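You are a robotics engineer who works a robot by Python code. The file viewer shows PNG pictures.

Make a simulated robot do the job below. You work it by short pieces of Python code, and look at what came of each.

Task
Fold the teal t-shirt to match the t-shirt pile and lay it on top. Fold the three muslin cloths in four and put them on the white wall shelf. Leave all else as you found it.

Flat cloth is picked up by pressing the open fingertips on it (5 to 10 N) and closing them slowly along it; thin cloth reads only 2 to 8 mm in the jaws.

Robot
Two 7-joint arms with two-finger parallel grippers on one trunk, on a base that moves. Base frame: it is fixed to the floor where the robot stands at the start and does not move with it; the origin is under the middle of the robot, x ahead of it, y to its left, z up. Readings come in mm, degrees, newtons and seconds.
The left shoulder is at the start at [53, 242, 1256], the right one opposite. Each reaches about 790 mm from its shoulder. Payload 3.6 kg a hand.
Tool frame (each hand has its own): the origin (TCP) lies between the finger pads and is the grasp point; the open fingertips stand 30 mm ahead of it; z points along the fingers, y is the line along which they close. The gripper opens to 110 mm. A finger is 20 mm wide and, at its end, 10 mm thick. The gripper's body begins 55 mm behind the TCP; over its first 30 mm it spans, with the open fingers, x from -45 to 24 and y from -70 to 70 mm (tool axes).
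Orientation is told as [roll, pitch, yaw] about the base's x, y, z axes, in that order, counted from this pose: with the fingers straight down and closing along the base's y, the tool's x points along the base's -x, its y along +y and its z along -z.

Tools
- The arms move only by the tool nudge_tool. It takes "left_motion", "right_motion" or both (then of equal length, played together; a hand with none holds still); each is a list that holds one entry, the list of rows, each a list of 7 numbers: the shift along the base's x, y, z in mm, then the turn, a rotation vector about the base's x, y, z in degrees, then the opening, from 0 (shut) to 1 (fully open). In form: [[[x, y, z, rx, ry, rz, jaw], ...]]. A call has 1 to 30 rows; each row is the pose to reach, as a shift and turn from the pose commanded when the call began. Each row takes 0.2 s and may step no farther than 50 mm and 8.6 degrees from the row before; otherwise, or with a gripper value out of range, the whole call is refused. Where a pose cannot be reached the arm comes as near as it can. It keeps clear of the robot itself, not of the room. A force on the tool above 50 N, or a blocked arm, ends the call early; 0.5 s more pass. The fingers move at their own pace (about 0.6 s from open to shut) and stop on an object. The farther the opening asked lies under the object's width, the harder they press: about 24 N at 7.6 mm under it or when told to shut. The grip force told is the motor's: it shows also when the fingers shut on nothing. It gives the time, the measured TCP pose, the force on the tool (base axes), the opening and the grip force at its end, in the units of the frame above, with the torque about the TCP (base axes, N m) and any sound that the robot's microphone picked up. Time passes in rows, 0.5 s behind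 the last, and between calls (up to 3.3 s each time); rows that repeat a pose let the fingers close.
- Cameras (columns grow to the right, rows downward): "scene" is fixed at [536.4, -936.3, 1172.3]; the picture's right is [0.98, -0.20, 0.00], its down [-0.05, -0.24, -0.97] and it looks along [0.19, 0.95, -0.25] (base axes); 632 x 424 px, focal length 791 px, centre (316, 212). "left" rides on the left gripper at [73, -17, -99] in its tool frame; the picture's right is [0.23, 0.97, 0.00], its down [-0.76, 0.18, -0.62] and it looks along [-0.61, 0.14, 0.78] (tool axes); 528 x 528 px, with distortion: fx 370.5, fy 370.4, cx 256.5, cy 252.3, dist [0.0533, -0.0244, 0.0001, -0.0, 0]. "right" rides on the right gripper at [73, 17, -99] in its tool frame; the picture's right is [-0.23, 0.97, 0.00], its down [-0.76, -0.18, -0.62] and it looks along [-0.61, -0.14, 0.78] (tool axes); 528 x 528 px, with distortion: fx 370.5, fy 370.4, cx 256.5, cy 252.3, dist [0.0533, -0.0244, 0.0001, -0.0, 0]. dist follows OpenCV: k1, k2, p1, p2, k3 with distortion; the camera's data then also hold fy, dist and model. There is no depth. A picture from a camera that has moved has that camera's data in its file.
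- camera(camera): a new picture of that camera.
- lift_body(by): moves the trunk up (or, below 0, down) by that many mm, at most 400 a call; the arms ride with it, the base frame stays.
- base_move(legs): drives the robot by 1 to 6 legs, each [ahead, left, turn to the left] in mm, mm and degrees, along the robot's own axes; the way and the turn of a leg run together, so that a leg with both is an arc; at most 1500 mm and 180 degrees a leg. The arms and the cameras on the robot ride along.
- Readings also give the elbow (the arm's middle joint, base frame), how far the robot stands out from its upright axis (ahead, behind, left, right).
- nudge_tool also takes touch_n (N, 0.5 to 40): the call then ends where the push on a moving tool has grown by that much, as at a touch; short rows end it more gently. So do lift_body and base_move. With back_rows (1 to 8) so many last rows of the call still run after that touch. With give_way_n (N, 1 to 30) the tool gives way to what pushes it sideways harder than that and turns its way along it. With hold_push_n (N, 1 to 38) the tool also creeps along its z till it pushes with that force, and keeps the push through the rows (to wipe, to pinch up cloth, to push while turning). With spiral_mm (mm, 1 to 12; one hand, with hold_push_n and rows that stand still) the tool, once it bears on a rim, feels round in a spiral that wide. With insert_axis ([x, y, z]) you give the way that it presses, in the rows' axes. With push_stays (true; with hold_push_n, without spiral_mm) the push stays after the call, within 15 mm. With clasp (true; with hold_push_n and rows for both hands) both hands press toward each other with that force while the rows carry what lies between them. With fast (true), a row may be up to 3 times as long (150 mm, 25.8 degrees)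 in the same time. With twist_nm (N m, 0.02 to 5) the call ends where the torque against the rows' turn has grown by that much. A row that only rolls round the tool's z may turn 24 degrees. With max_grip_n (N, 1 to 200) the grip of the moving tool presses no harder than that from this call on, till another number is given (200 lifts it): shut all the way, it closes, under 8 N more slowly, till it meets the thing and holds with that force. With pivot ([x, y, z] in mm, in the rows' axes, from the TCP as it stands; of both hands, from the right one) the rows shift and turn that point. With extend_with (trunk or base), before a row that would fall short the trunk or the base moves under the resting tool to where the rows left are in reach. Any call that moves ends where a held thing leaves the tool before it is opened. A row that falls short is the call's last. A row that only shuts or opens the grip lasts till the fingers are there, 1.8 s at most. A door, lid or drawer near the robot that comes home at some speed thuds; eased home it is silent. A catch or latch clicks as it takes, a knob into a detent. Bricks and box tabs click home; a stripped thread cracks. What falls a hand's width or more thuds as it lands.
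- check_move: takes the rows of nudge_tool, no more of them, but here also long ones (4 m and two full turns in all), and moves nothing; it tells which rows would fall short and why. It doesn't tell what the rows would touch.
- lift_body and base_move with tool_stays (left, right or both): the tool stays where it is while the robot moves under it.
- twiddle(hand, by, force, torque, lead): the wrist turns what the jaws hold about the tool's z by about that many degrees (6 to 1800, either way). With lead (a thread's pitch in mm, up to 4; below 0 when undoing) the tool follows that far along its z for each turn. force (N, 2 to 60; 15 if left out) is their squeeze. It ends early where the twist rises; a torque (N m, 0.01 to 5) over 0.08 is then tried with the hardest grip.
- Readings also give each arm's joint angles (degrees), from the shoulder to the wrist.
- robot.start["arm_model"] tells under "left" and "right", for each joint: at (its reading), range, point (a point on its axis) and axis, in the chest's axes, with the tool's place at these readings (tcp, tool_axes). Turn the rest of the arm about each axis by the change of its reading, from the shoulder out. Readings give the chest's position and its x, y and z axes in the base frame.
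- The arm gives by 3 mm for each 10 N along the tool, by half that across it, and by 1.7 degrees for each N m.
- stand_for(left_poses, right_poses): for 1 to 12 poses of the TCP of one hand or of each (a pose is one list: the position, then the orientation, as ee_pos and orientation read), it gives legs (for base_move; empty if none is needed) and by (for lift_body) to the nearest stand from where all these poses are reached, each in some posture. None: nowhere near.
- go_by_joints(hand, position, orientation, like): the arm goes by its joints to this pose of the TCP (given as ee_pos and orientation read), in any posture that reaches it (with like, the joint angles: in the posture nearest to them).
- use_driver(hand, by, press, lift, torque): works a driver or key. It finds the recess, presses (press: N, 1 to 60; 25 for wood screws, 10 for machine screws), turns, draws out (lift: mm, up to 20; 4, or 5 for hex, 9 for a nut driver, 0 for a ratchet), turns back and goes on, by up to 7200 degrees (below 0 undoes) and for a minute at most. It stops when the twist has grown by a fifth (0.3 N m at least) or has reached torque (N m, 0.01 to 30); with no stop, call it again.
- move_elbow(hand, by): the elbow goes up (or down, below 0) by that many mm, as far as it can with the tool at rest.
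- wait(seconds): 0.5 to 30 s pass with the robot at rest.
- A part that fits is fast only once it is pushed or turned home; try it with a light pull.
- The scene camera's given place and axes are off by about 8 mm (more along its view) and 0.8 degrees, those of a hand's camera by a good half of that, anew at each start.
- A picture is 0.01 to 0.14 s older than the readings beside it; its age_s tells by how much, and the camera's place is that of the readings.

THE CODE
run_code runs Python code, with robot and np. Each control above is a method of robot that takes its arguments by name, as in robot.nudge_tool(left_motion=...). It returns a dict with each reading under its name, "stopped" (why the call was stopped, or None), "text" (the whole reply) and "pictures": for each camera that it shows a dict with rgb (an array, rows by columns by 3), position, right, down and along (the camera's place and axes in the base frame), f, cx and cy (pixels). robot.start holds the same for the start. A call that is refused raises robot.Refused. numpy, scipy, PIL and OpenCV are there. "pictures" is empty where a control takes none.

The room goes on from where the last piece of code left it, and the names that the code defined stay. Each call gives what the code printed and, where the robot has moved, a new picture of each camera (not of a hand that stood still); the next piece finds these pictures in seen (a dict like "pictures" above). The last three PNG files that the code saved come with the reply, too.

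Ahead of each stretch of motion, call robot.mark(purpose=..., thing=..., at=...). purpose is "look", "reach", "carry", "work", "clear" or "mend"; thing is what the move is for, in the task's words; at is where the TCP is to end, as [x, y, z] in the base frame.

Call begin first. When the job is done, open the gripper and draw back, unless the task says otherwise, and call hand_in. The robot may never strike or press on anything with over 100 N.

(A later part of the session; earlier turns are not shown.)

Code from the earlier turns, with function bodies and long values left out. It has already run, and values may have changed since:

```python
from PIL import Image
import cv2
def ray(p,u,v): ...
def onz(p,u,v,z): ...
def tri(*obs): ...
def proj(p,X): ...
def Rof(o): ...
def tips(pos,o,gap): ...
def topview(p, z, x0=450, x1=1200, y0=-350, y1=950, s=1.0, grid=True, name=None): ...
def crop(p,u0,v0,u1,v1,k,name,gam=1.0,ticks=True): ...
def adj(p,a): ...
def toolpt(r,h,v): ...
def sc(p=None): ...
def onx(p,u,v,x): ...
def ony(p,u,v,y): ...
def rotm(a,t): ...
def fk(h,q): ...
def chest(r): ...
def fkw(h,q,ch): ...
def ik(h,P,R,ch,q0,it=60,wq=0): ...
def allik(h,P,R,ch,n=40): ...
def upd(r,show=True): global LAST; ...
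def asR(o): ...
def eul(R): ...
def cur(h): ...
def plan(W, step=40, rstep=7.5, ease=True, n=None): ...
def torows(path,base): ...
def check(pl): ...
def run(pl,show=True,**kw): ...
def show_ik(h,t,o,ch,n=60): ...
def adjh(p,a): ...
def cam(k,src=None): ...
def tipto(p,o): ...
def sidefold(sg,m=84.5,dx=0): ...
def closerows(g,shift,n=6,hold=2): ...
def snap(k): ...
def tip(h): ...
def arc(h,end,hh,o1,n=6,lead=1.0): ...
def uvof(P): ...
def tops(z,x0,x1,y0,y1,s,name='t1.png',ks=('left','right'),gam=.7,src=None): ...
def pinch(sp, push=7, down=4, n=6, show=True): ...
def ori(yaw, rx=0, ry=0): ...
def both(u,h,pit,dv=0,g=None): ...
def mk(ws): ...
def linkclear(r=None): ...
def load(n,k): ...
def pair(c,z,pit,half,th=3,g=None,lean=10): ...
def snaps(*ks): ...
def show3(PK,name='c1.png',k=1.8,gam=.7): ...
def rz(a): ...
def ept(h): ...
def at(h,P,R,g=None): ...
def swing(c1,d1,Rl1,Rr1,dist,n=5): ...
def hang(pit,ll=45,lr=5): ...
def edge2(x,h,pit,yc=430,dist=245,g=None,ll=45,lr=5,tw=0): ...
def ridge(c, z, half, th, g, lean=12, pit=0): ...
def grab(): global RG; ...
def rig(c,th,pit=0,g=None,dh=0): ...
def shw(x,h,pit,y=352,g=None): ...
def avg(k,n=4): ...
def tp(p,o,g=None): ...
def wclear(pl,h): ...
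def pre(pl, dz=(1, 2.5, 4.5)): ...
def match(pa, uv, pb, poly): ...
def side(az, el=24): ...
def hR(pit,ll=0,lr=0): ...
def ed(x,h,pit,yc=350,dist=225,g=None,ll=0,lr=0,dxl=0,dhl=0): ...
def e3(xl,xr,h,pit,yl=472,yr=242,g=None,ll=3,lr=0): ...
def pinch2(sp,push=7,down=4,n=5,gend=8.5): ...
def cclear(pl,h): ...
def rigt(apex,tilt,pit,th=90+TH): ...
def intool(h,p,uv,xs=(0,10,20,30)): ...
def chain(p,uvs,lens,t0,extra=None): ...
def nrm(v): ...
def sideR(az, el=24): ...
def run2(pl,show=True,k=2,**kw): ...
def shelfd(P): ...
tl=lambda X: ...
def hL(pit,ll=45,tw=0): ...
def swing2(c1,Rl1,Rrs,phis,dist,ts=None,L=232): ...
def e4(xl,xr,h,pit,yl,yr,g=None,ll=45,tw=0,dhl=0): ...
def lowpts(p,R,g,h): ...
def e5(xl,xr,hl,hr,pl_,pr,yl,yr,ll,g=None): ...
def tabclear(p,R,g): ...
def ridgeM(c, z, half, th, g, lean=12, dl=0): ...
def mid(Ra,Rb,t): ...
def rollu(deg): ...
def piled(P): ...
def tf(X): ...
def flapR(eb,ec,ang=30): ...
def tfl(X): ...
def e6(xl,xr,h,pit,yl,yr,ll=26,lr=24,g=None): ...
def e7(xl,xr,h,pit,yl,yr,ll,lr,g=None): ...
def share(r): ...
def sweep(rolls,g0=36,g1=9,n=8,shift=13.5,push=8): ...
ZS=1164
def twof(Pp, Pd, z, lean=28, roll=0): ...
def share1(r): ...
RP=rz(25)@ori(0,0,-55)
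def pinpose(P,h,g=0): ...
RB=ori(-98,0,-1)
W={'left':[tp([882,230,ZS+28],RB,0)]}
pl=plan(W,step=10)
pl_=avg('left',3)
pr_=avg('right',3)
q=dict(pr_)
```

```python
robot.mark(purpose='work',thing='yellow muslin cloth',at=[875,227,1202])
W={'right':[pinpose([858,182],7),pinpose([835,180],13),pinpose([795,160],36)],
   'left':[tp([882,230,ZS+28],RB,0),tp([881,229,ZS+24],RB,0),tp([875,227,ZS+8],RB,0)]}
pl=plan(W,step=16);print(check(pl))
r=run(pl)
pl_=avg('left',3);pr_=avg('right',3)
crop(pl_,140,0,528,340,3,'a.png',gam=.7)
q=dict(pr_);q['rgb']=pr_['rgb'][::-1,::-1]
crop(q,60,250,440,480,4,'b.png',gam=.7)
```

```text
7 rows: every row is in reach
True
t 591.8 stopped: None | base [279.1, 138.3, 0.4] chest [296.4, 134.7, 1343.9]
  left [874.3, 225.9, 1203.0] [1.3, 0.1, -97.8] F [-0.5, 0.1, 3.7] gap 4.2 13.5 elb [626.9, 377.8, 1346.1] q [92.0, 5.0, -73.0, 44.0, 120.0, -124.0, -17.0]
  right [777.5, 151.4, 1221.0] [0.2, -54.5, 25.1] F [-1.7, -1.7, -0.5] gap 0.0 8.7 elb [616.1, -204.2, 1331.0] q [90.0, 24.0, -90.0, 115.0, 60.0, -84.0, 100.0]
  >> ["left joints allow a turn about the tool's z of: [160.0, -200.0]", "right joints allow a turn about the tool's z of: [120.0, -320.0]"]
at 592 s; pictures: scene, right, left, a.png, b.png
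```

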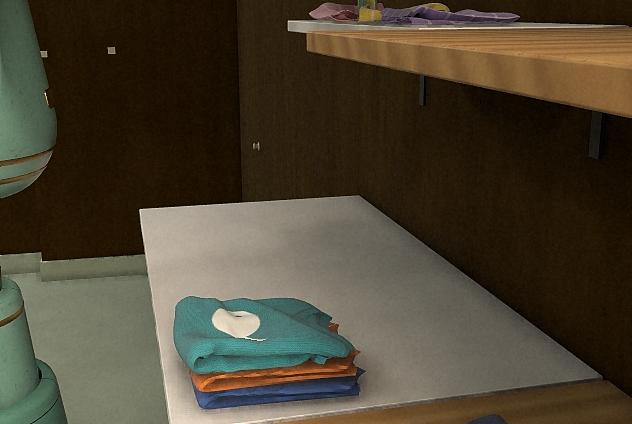

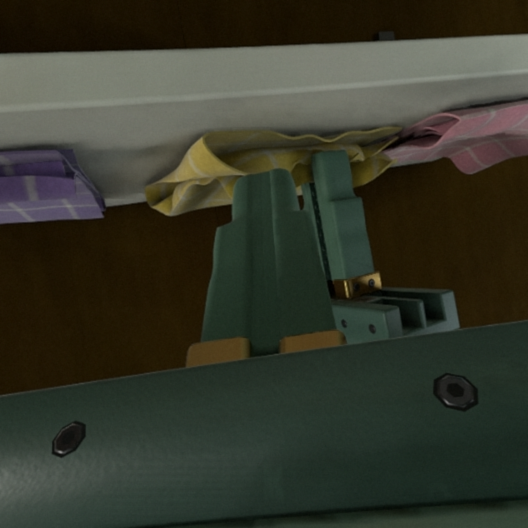

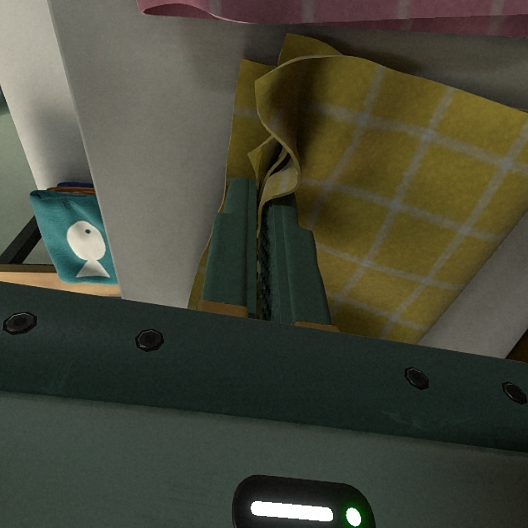

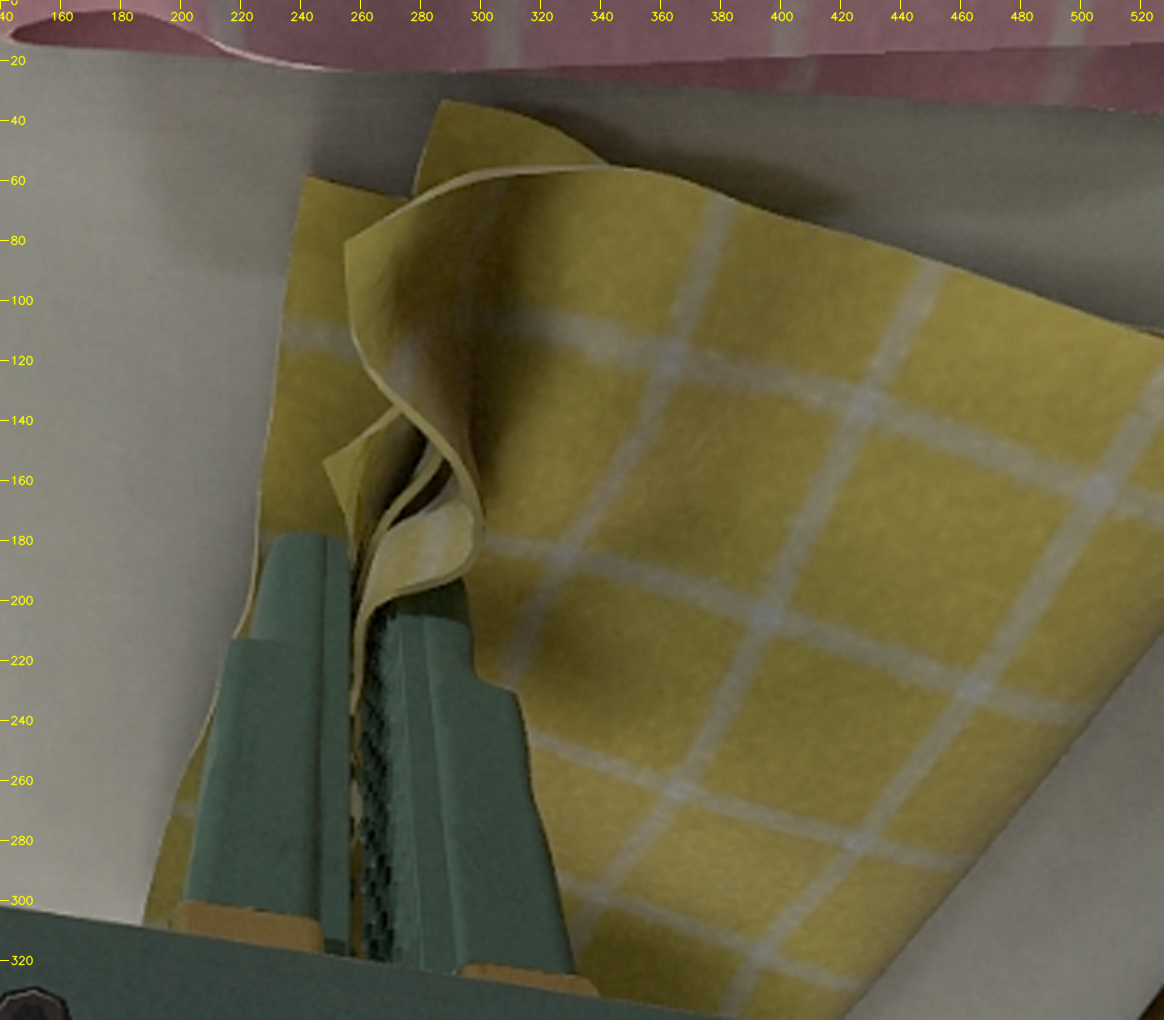

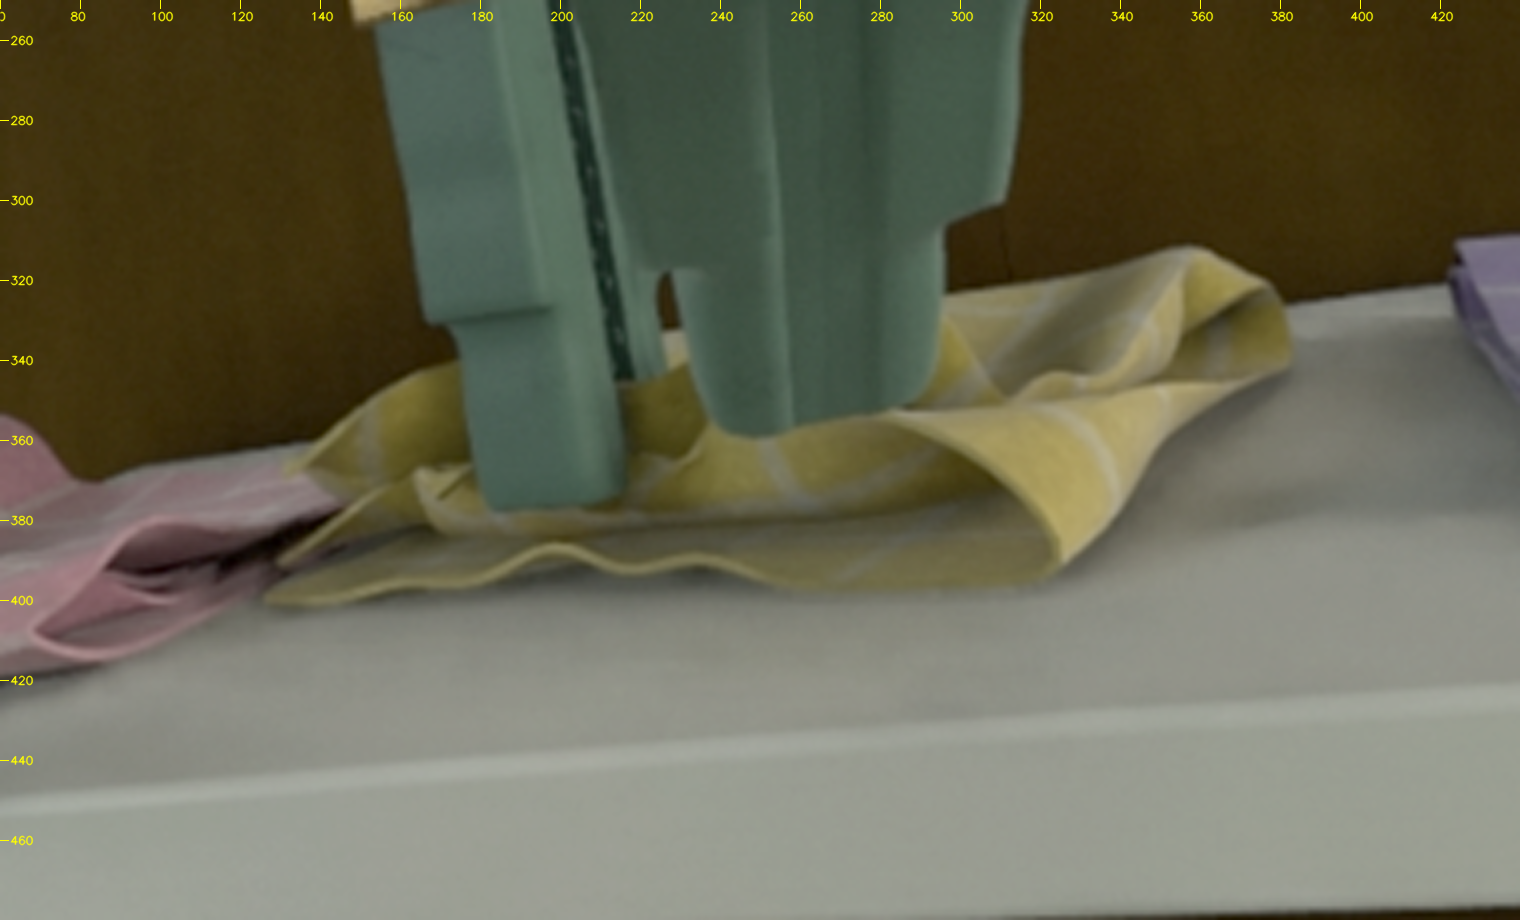

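```python
robot.mark(purpose='clear',thing='yellow muslin cloth',at=[826,250,1272])
RE=rz(25)@ori(0,0,-45)
W={'left':[tp([868,228,ZS+10.5],RB,17),tp([859,229,ZS+12],RB,32),tp([846,231,ZS+17],RB,38),tp([832,238,ZS+40],RB,46),tp([826,250,ZS+78],ori(-94,0,-6),56)],
   'right':[tp([792,156,ZS+48],RP,8),tp([780,148,ZS+54],RP,18),tp([764,134,ZS+62],RP,30),tp([742,114,ZS+74],mid(RP,RE) if False else rz(25)@ori(0,0,-50),45),tp([722,92,ZS+86],RE,60)]}
pl=plan(W,step=14);print(check(pl))
if check(pl):
    r=run(pl)
    pl_=avg('left',4);pr_=avg('right',3)
    topview(pl_,ZS+6,800,1040,80,340,4,name='a.png')
    q=dict(pr_);q['rgb']=pr_['rgb'][::-1,::-1]
    crop(q,0,250,528,480,3,'b.png',gam=.7)
```

```text
11 rows: every row is in reach
True
11 rows: every row is in reach
t 594.5 stopped: None | base [279.1, 138.2, 0.4] chest [296.7, 134.6, 1343.9]
  left [823.4, 250.6, 1270.7] [5.8, 0.4, -94.2] F [0.6, -0.1, 0.4] gap 55.0 0.0 elb [614.9, 454.9, 1380.0] q [98.0, 19.0, -77.0, 72.0, 132.0, -128.0, 4.0]
  right [703.5, 83.3, 1270.8] [-0.4, -45.2, 25.2] F [-1.6, -1.5, 0.0] gap 58.5 0.1 elb [586.9, -262.1, 1386.8] q [101.0, 35.0, -86.0, 131.0, 87.0, -95.0, 104.0]
  >> ["left joints allow a turn about the tool's z of: [200.0, -200.0]", "right joints allow a turn about the tool's z of: [70.0, -270.0]"]
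at 594 s; pictures: scene, right, left, a.png, b.png
```

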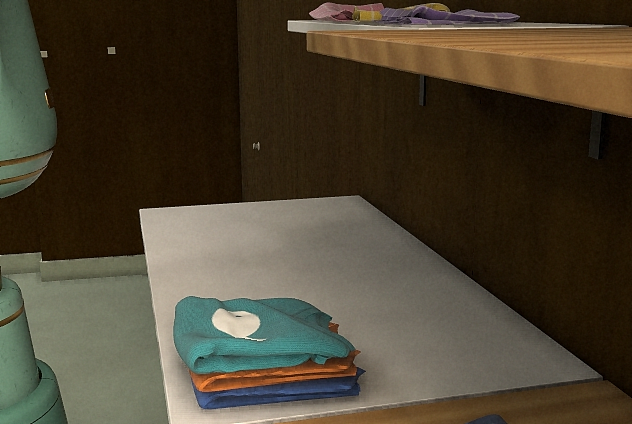

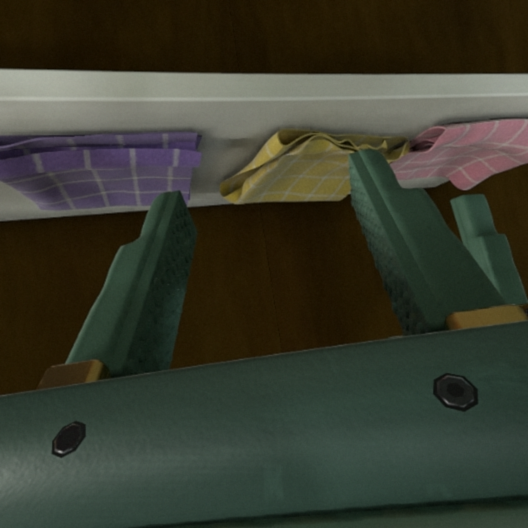

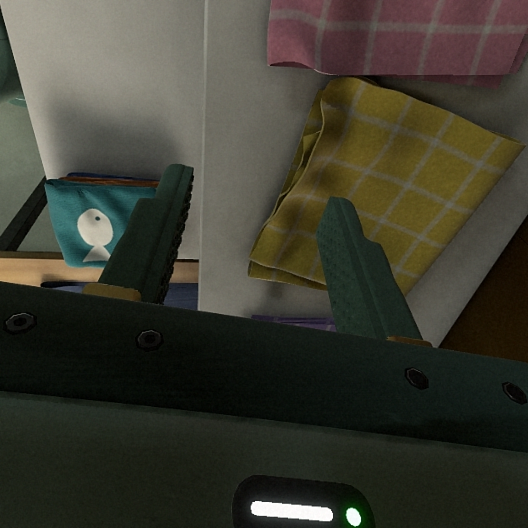

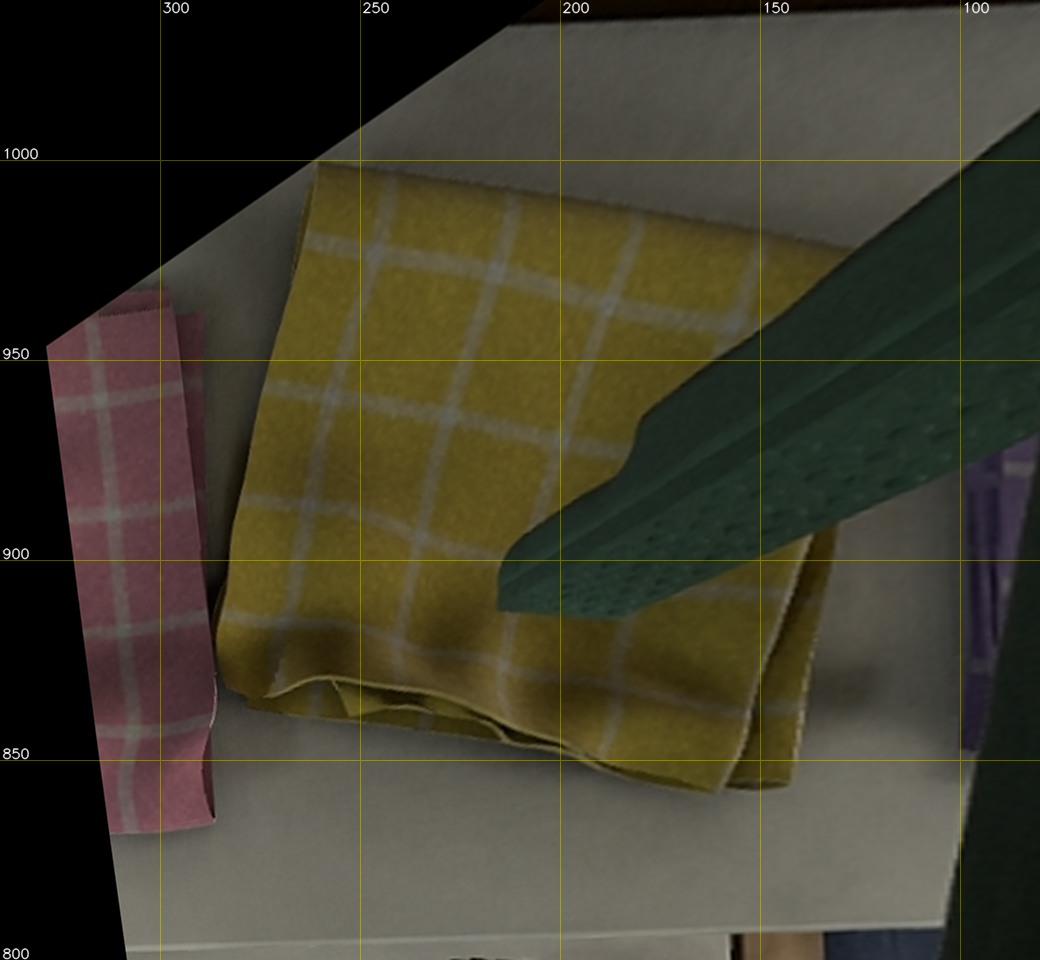

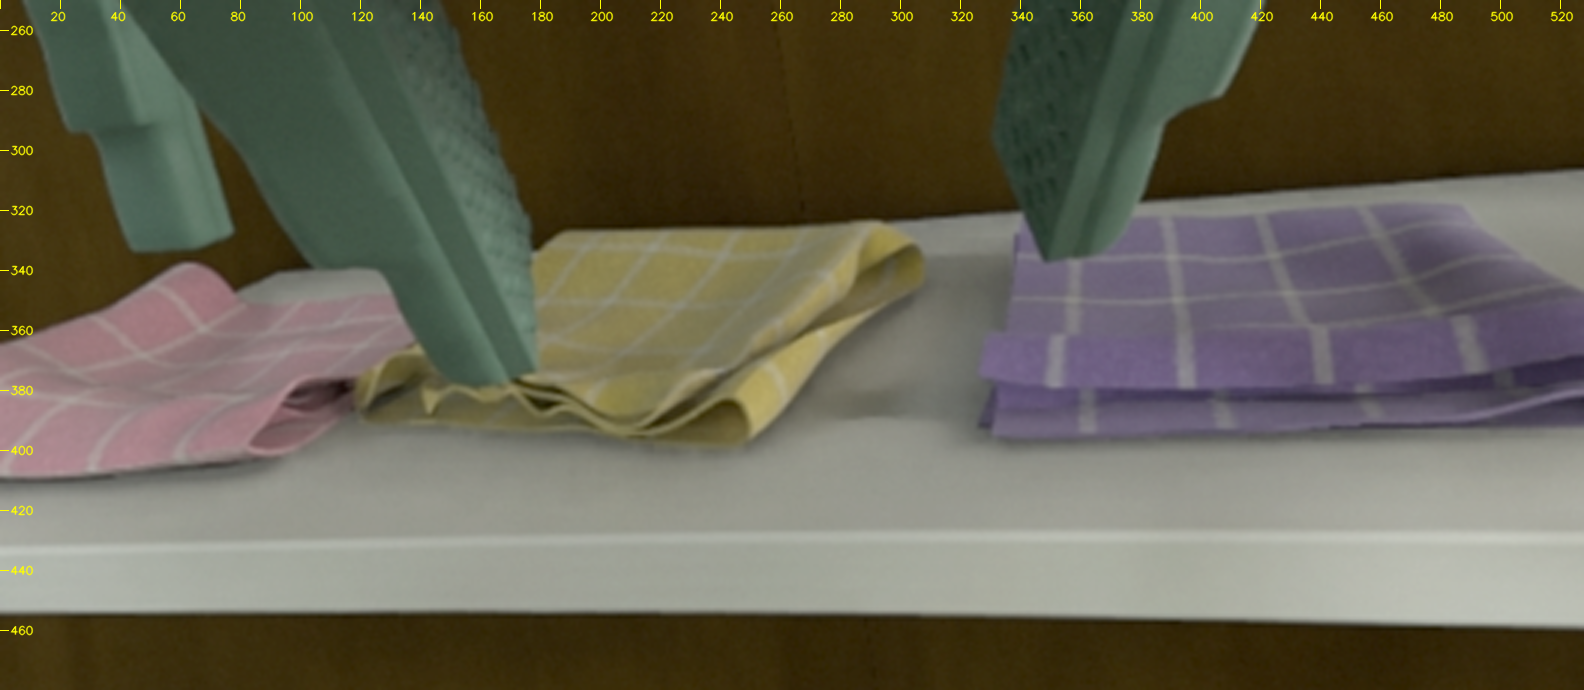

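```python
pl_=avg('left',8);pr_=avg('right',8)
crop(pl_,260,50,400,220,6,'a.png',gam=.6)
q=dict(pr_);q['rgb']=pr_['rgb'][::-1,::-1]
crop(q,70,330,270,420,7,'b.png',gam=.7)
ps_=avg('scene',6)
crop(ps_,160,280,380,424,6,'c.png',gam=.8);
```

```text
at 594 s; pictures: a.png, b.png, c.png
```

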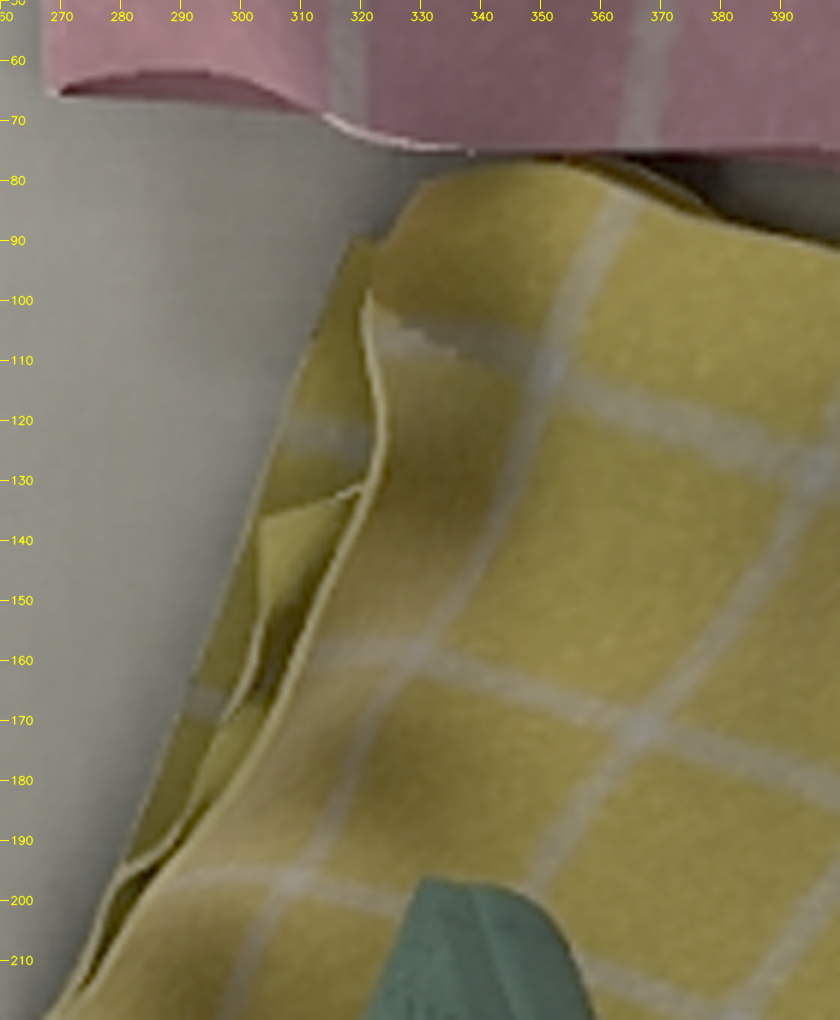

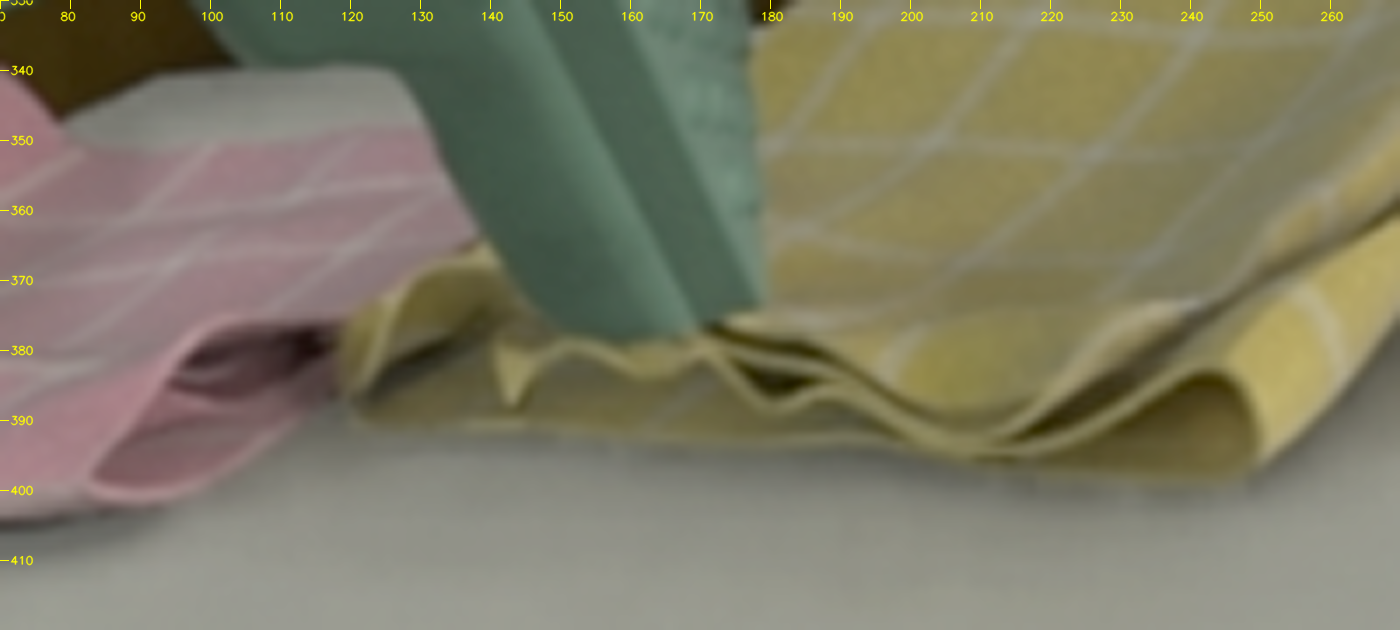

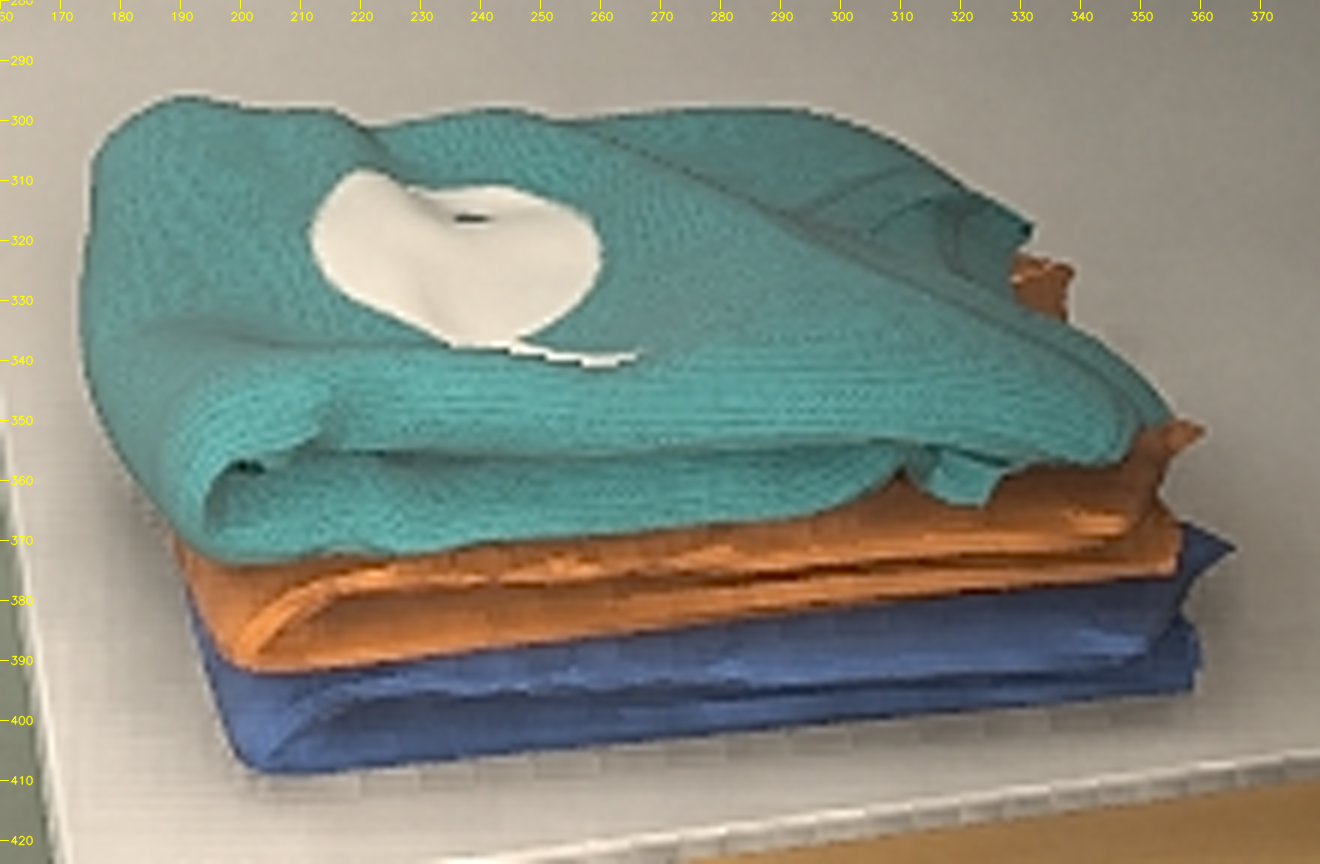

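```python
RF=ori(-90,-8,-30)
robot.mark(purpose='clear',thing='muslin cloths',at=[float(v) for v in np.round(tipto([735,360,1335],RF))])
W={'left':[tp([735,360,1335],RF,100)],'right':[tp([700,70,1262],RE,100)]}
pl=plan(W,step=30)
if check(pl):
    r=run(pl)
    pl_=avg('left',6);pr_=avg('right',4)
    crop(pl_,0,0,528,400,2,'a.png',gam=.7)
    topview(pl_,ZS+6,780,1060,-80,480,2.2,name='b.png')
    q=dict(pr_);q['rgb']=pr_['rgb'][::-1,::-1]
    crop(q,0,250,528,480,3,'c.png',gam=.7)
```

```text
8 rows: every row is in reach
t 596.6 stopped: None | base [279.1, 138.2, 0.4] chest [296.7, 134.7, 1343.9]
  left [719.6, 364.7, 1360.2] [30.2, -6.9, -94.1] F [0.3, -0.1, 0.3] gap 100.0 0.0 elb [509.0, 618.0, 1386.8] q [101.0, 55.0, -64.0, 118.0, 127.0, -118.0, 10.0]
  right [680.4, 61.1, 1283.9] [0.2, -44.9, 24.9] F [-1.7, -1.8, -0.2] gap 100.5 0.1 elb [570.3, -285.3, 1397.8] q [104.0, 40.0, -84.0, 137.0, 92.0, -96.0, 105.0]
  >> ["left joints allow a turn about the tool's z of: [210.0, -170.0]", "right joints allow a turn about the tool's z of: [60.0, -270.0]"]
at 597 s; pictures: scene, right, left, a.png, b.png, c.png
```

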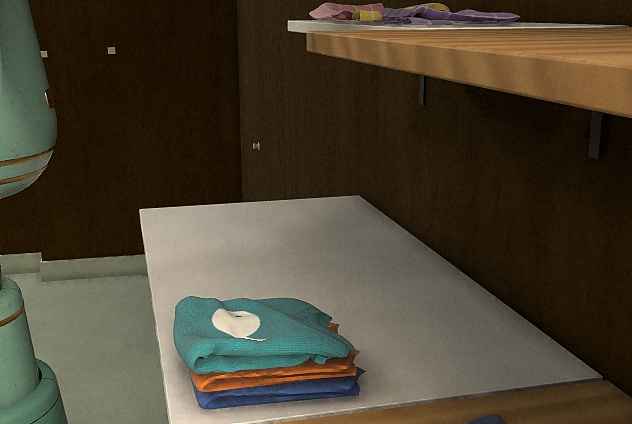

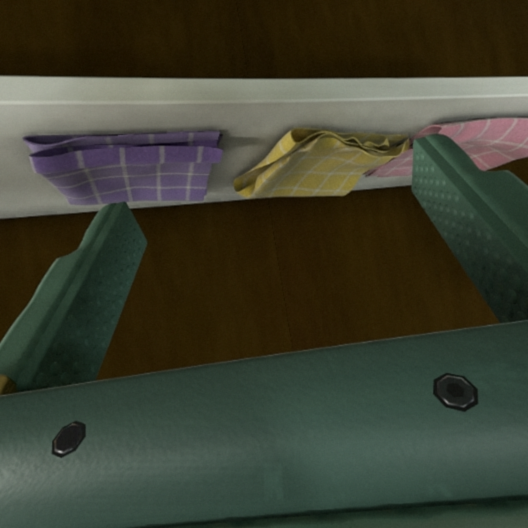

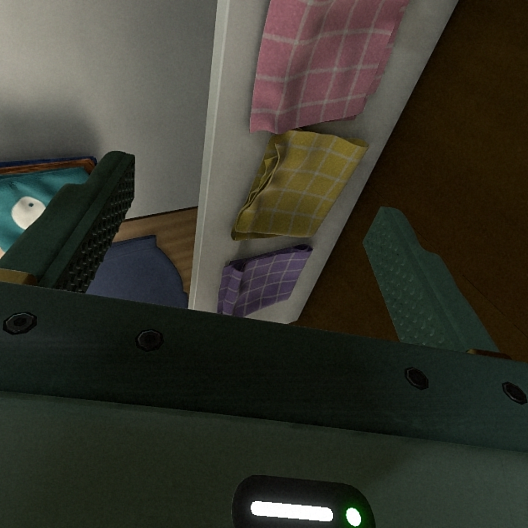

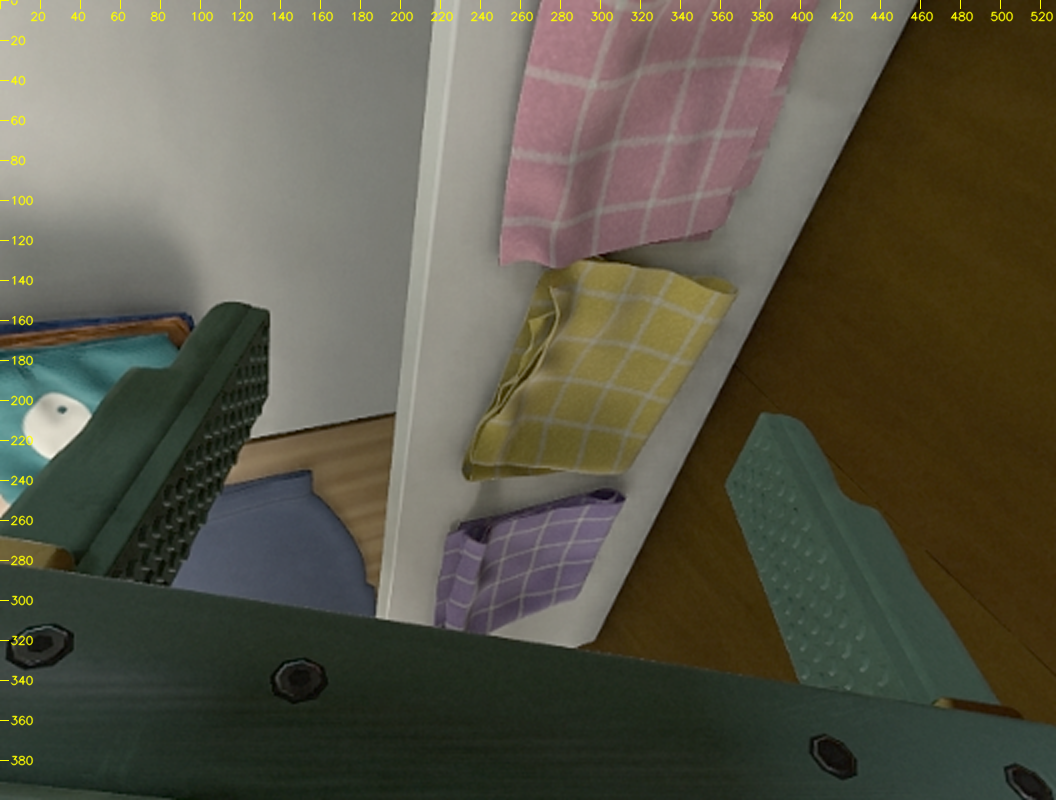

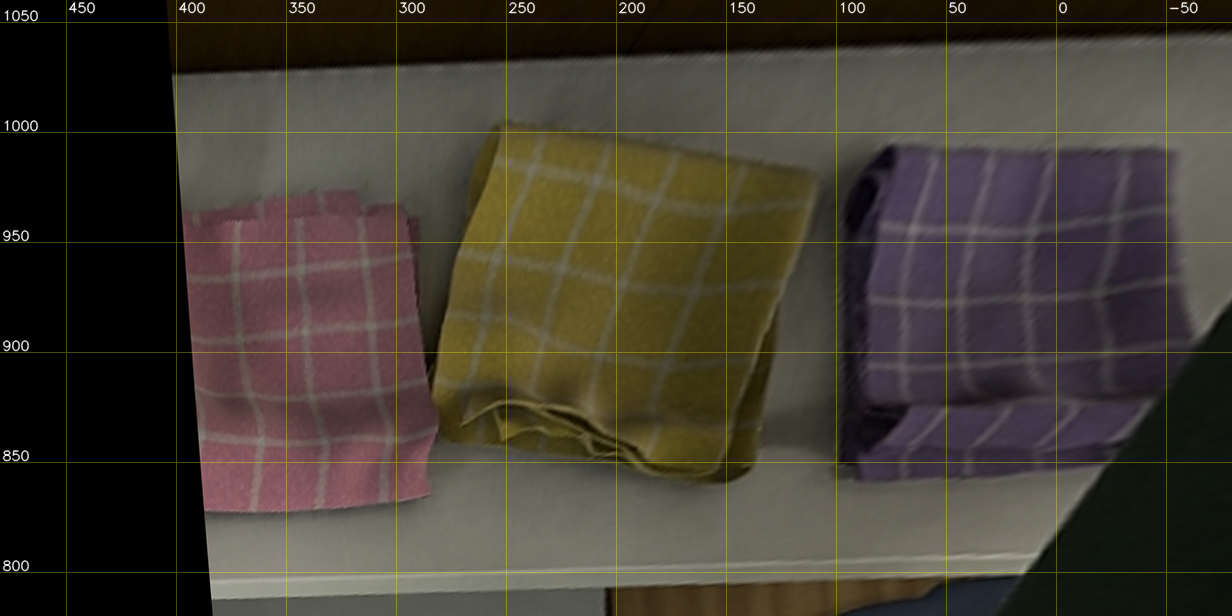

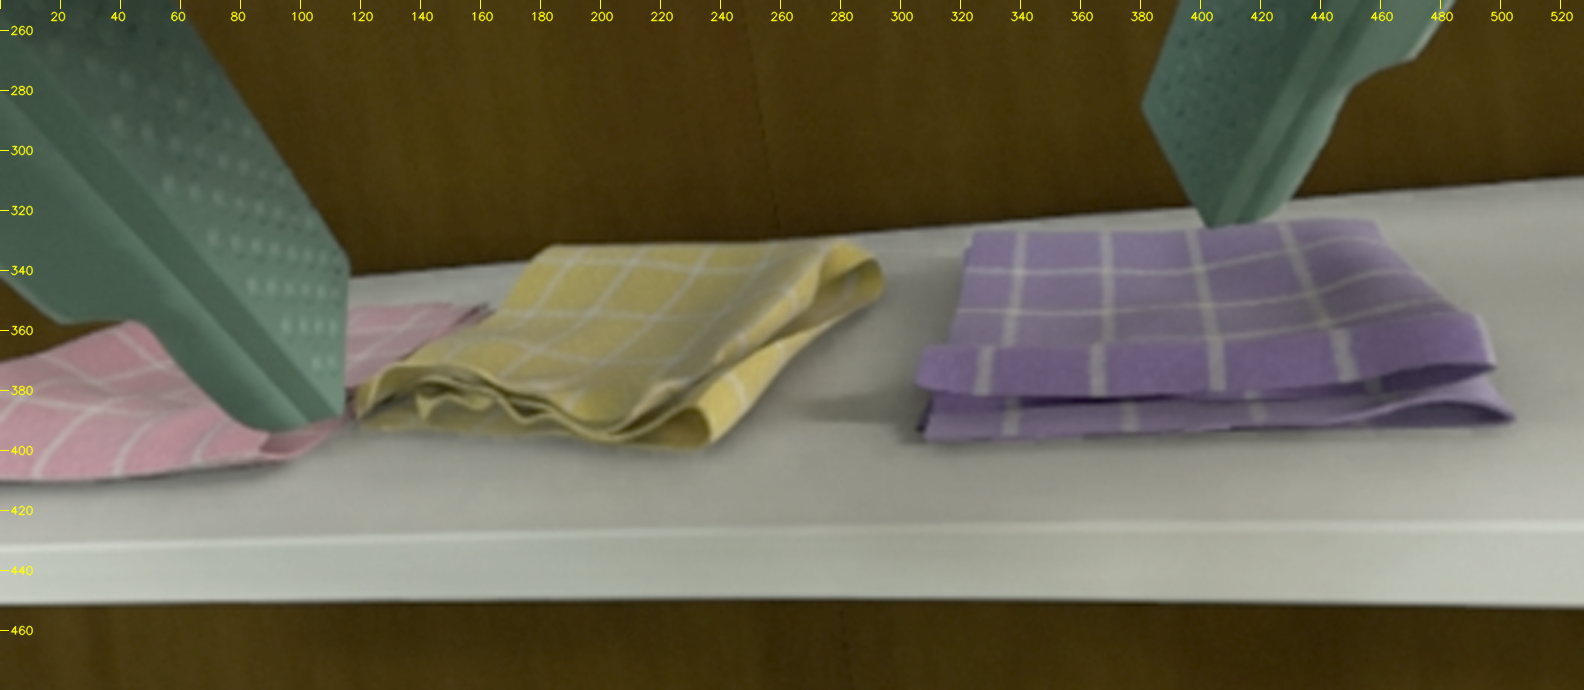

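```python
s0=robot.start['pictures']['scene']['rgb'];s1=avg('scene',4)['rgb']
Image.fromarray(cv2.resize(np.hstack([s0,s1]),None,fx=1.3,fy=1.3,interpolation=cv2.INTER_CUBIC)).save('a.png')
a=crop({'rgb':s0},160,280,540,424,3,None,gam=.8);b=crop({'rgb':s1},160,280,540,424,3,None,gam=.8)
Image.fromarray(np.vstack([a,b])).save('b.png')
```

```text
at 597 s; pictures: a.png, b.png
```

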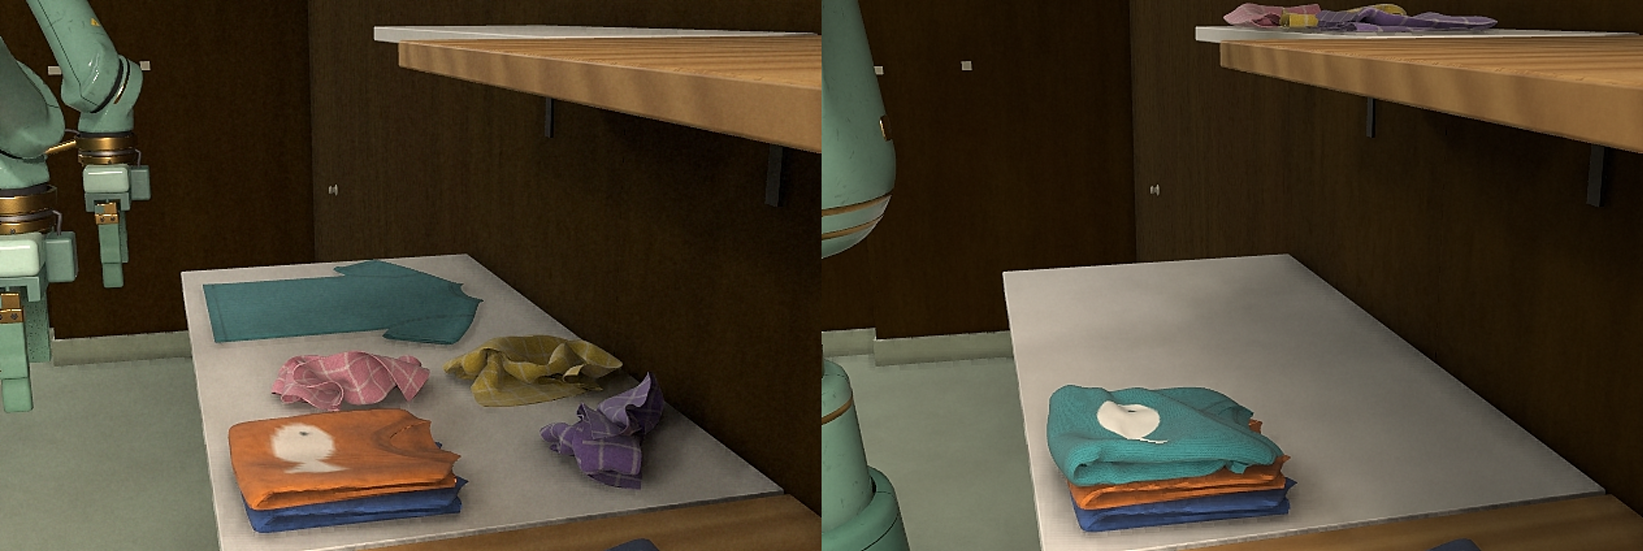

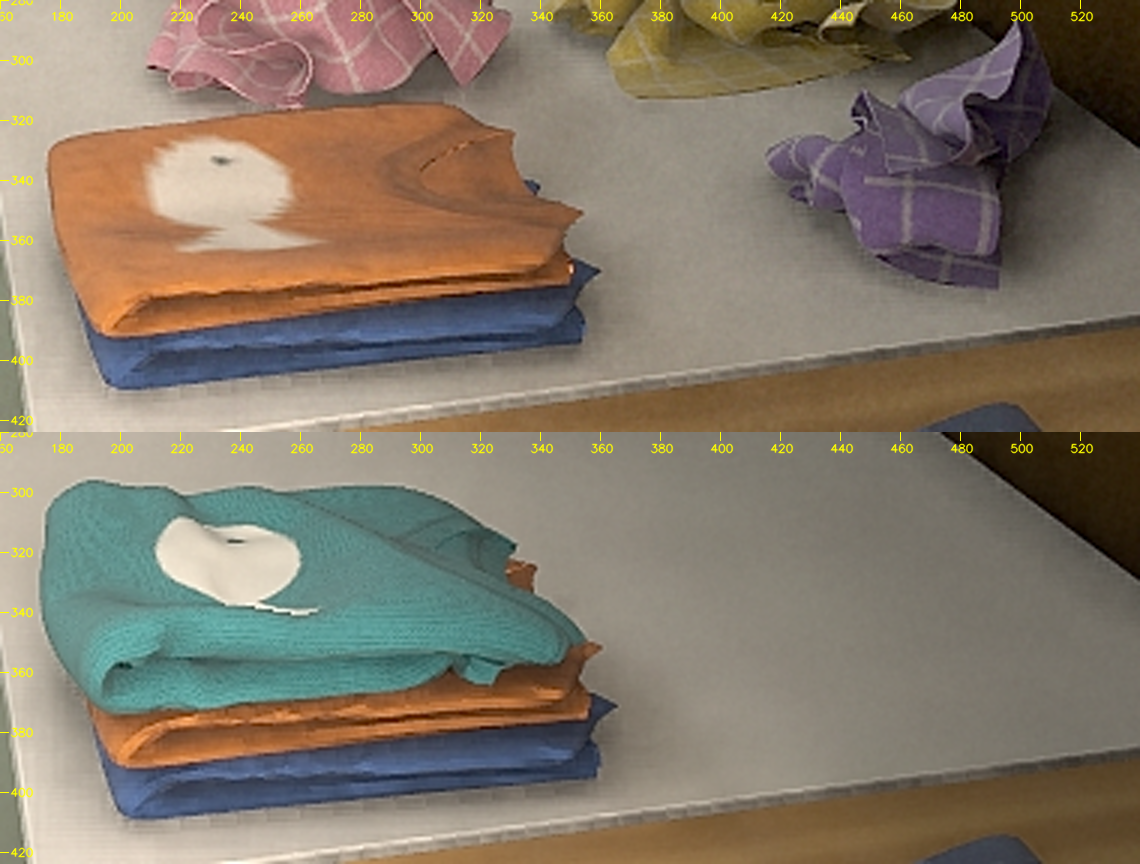

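Request:
hand_in()

```text
Handed in.
```

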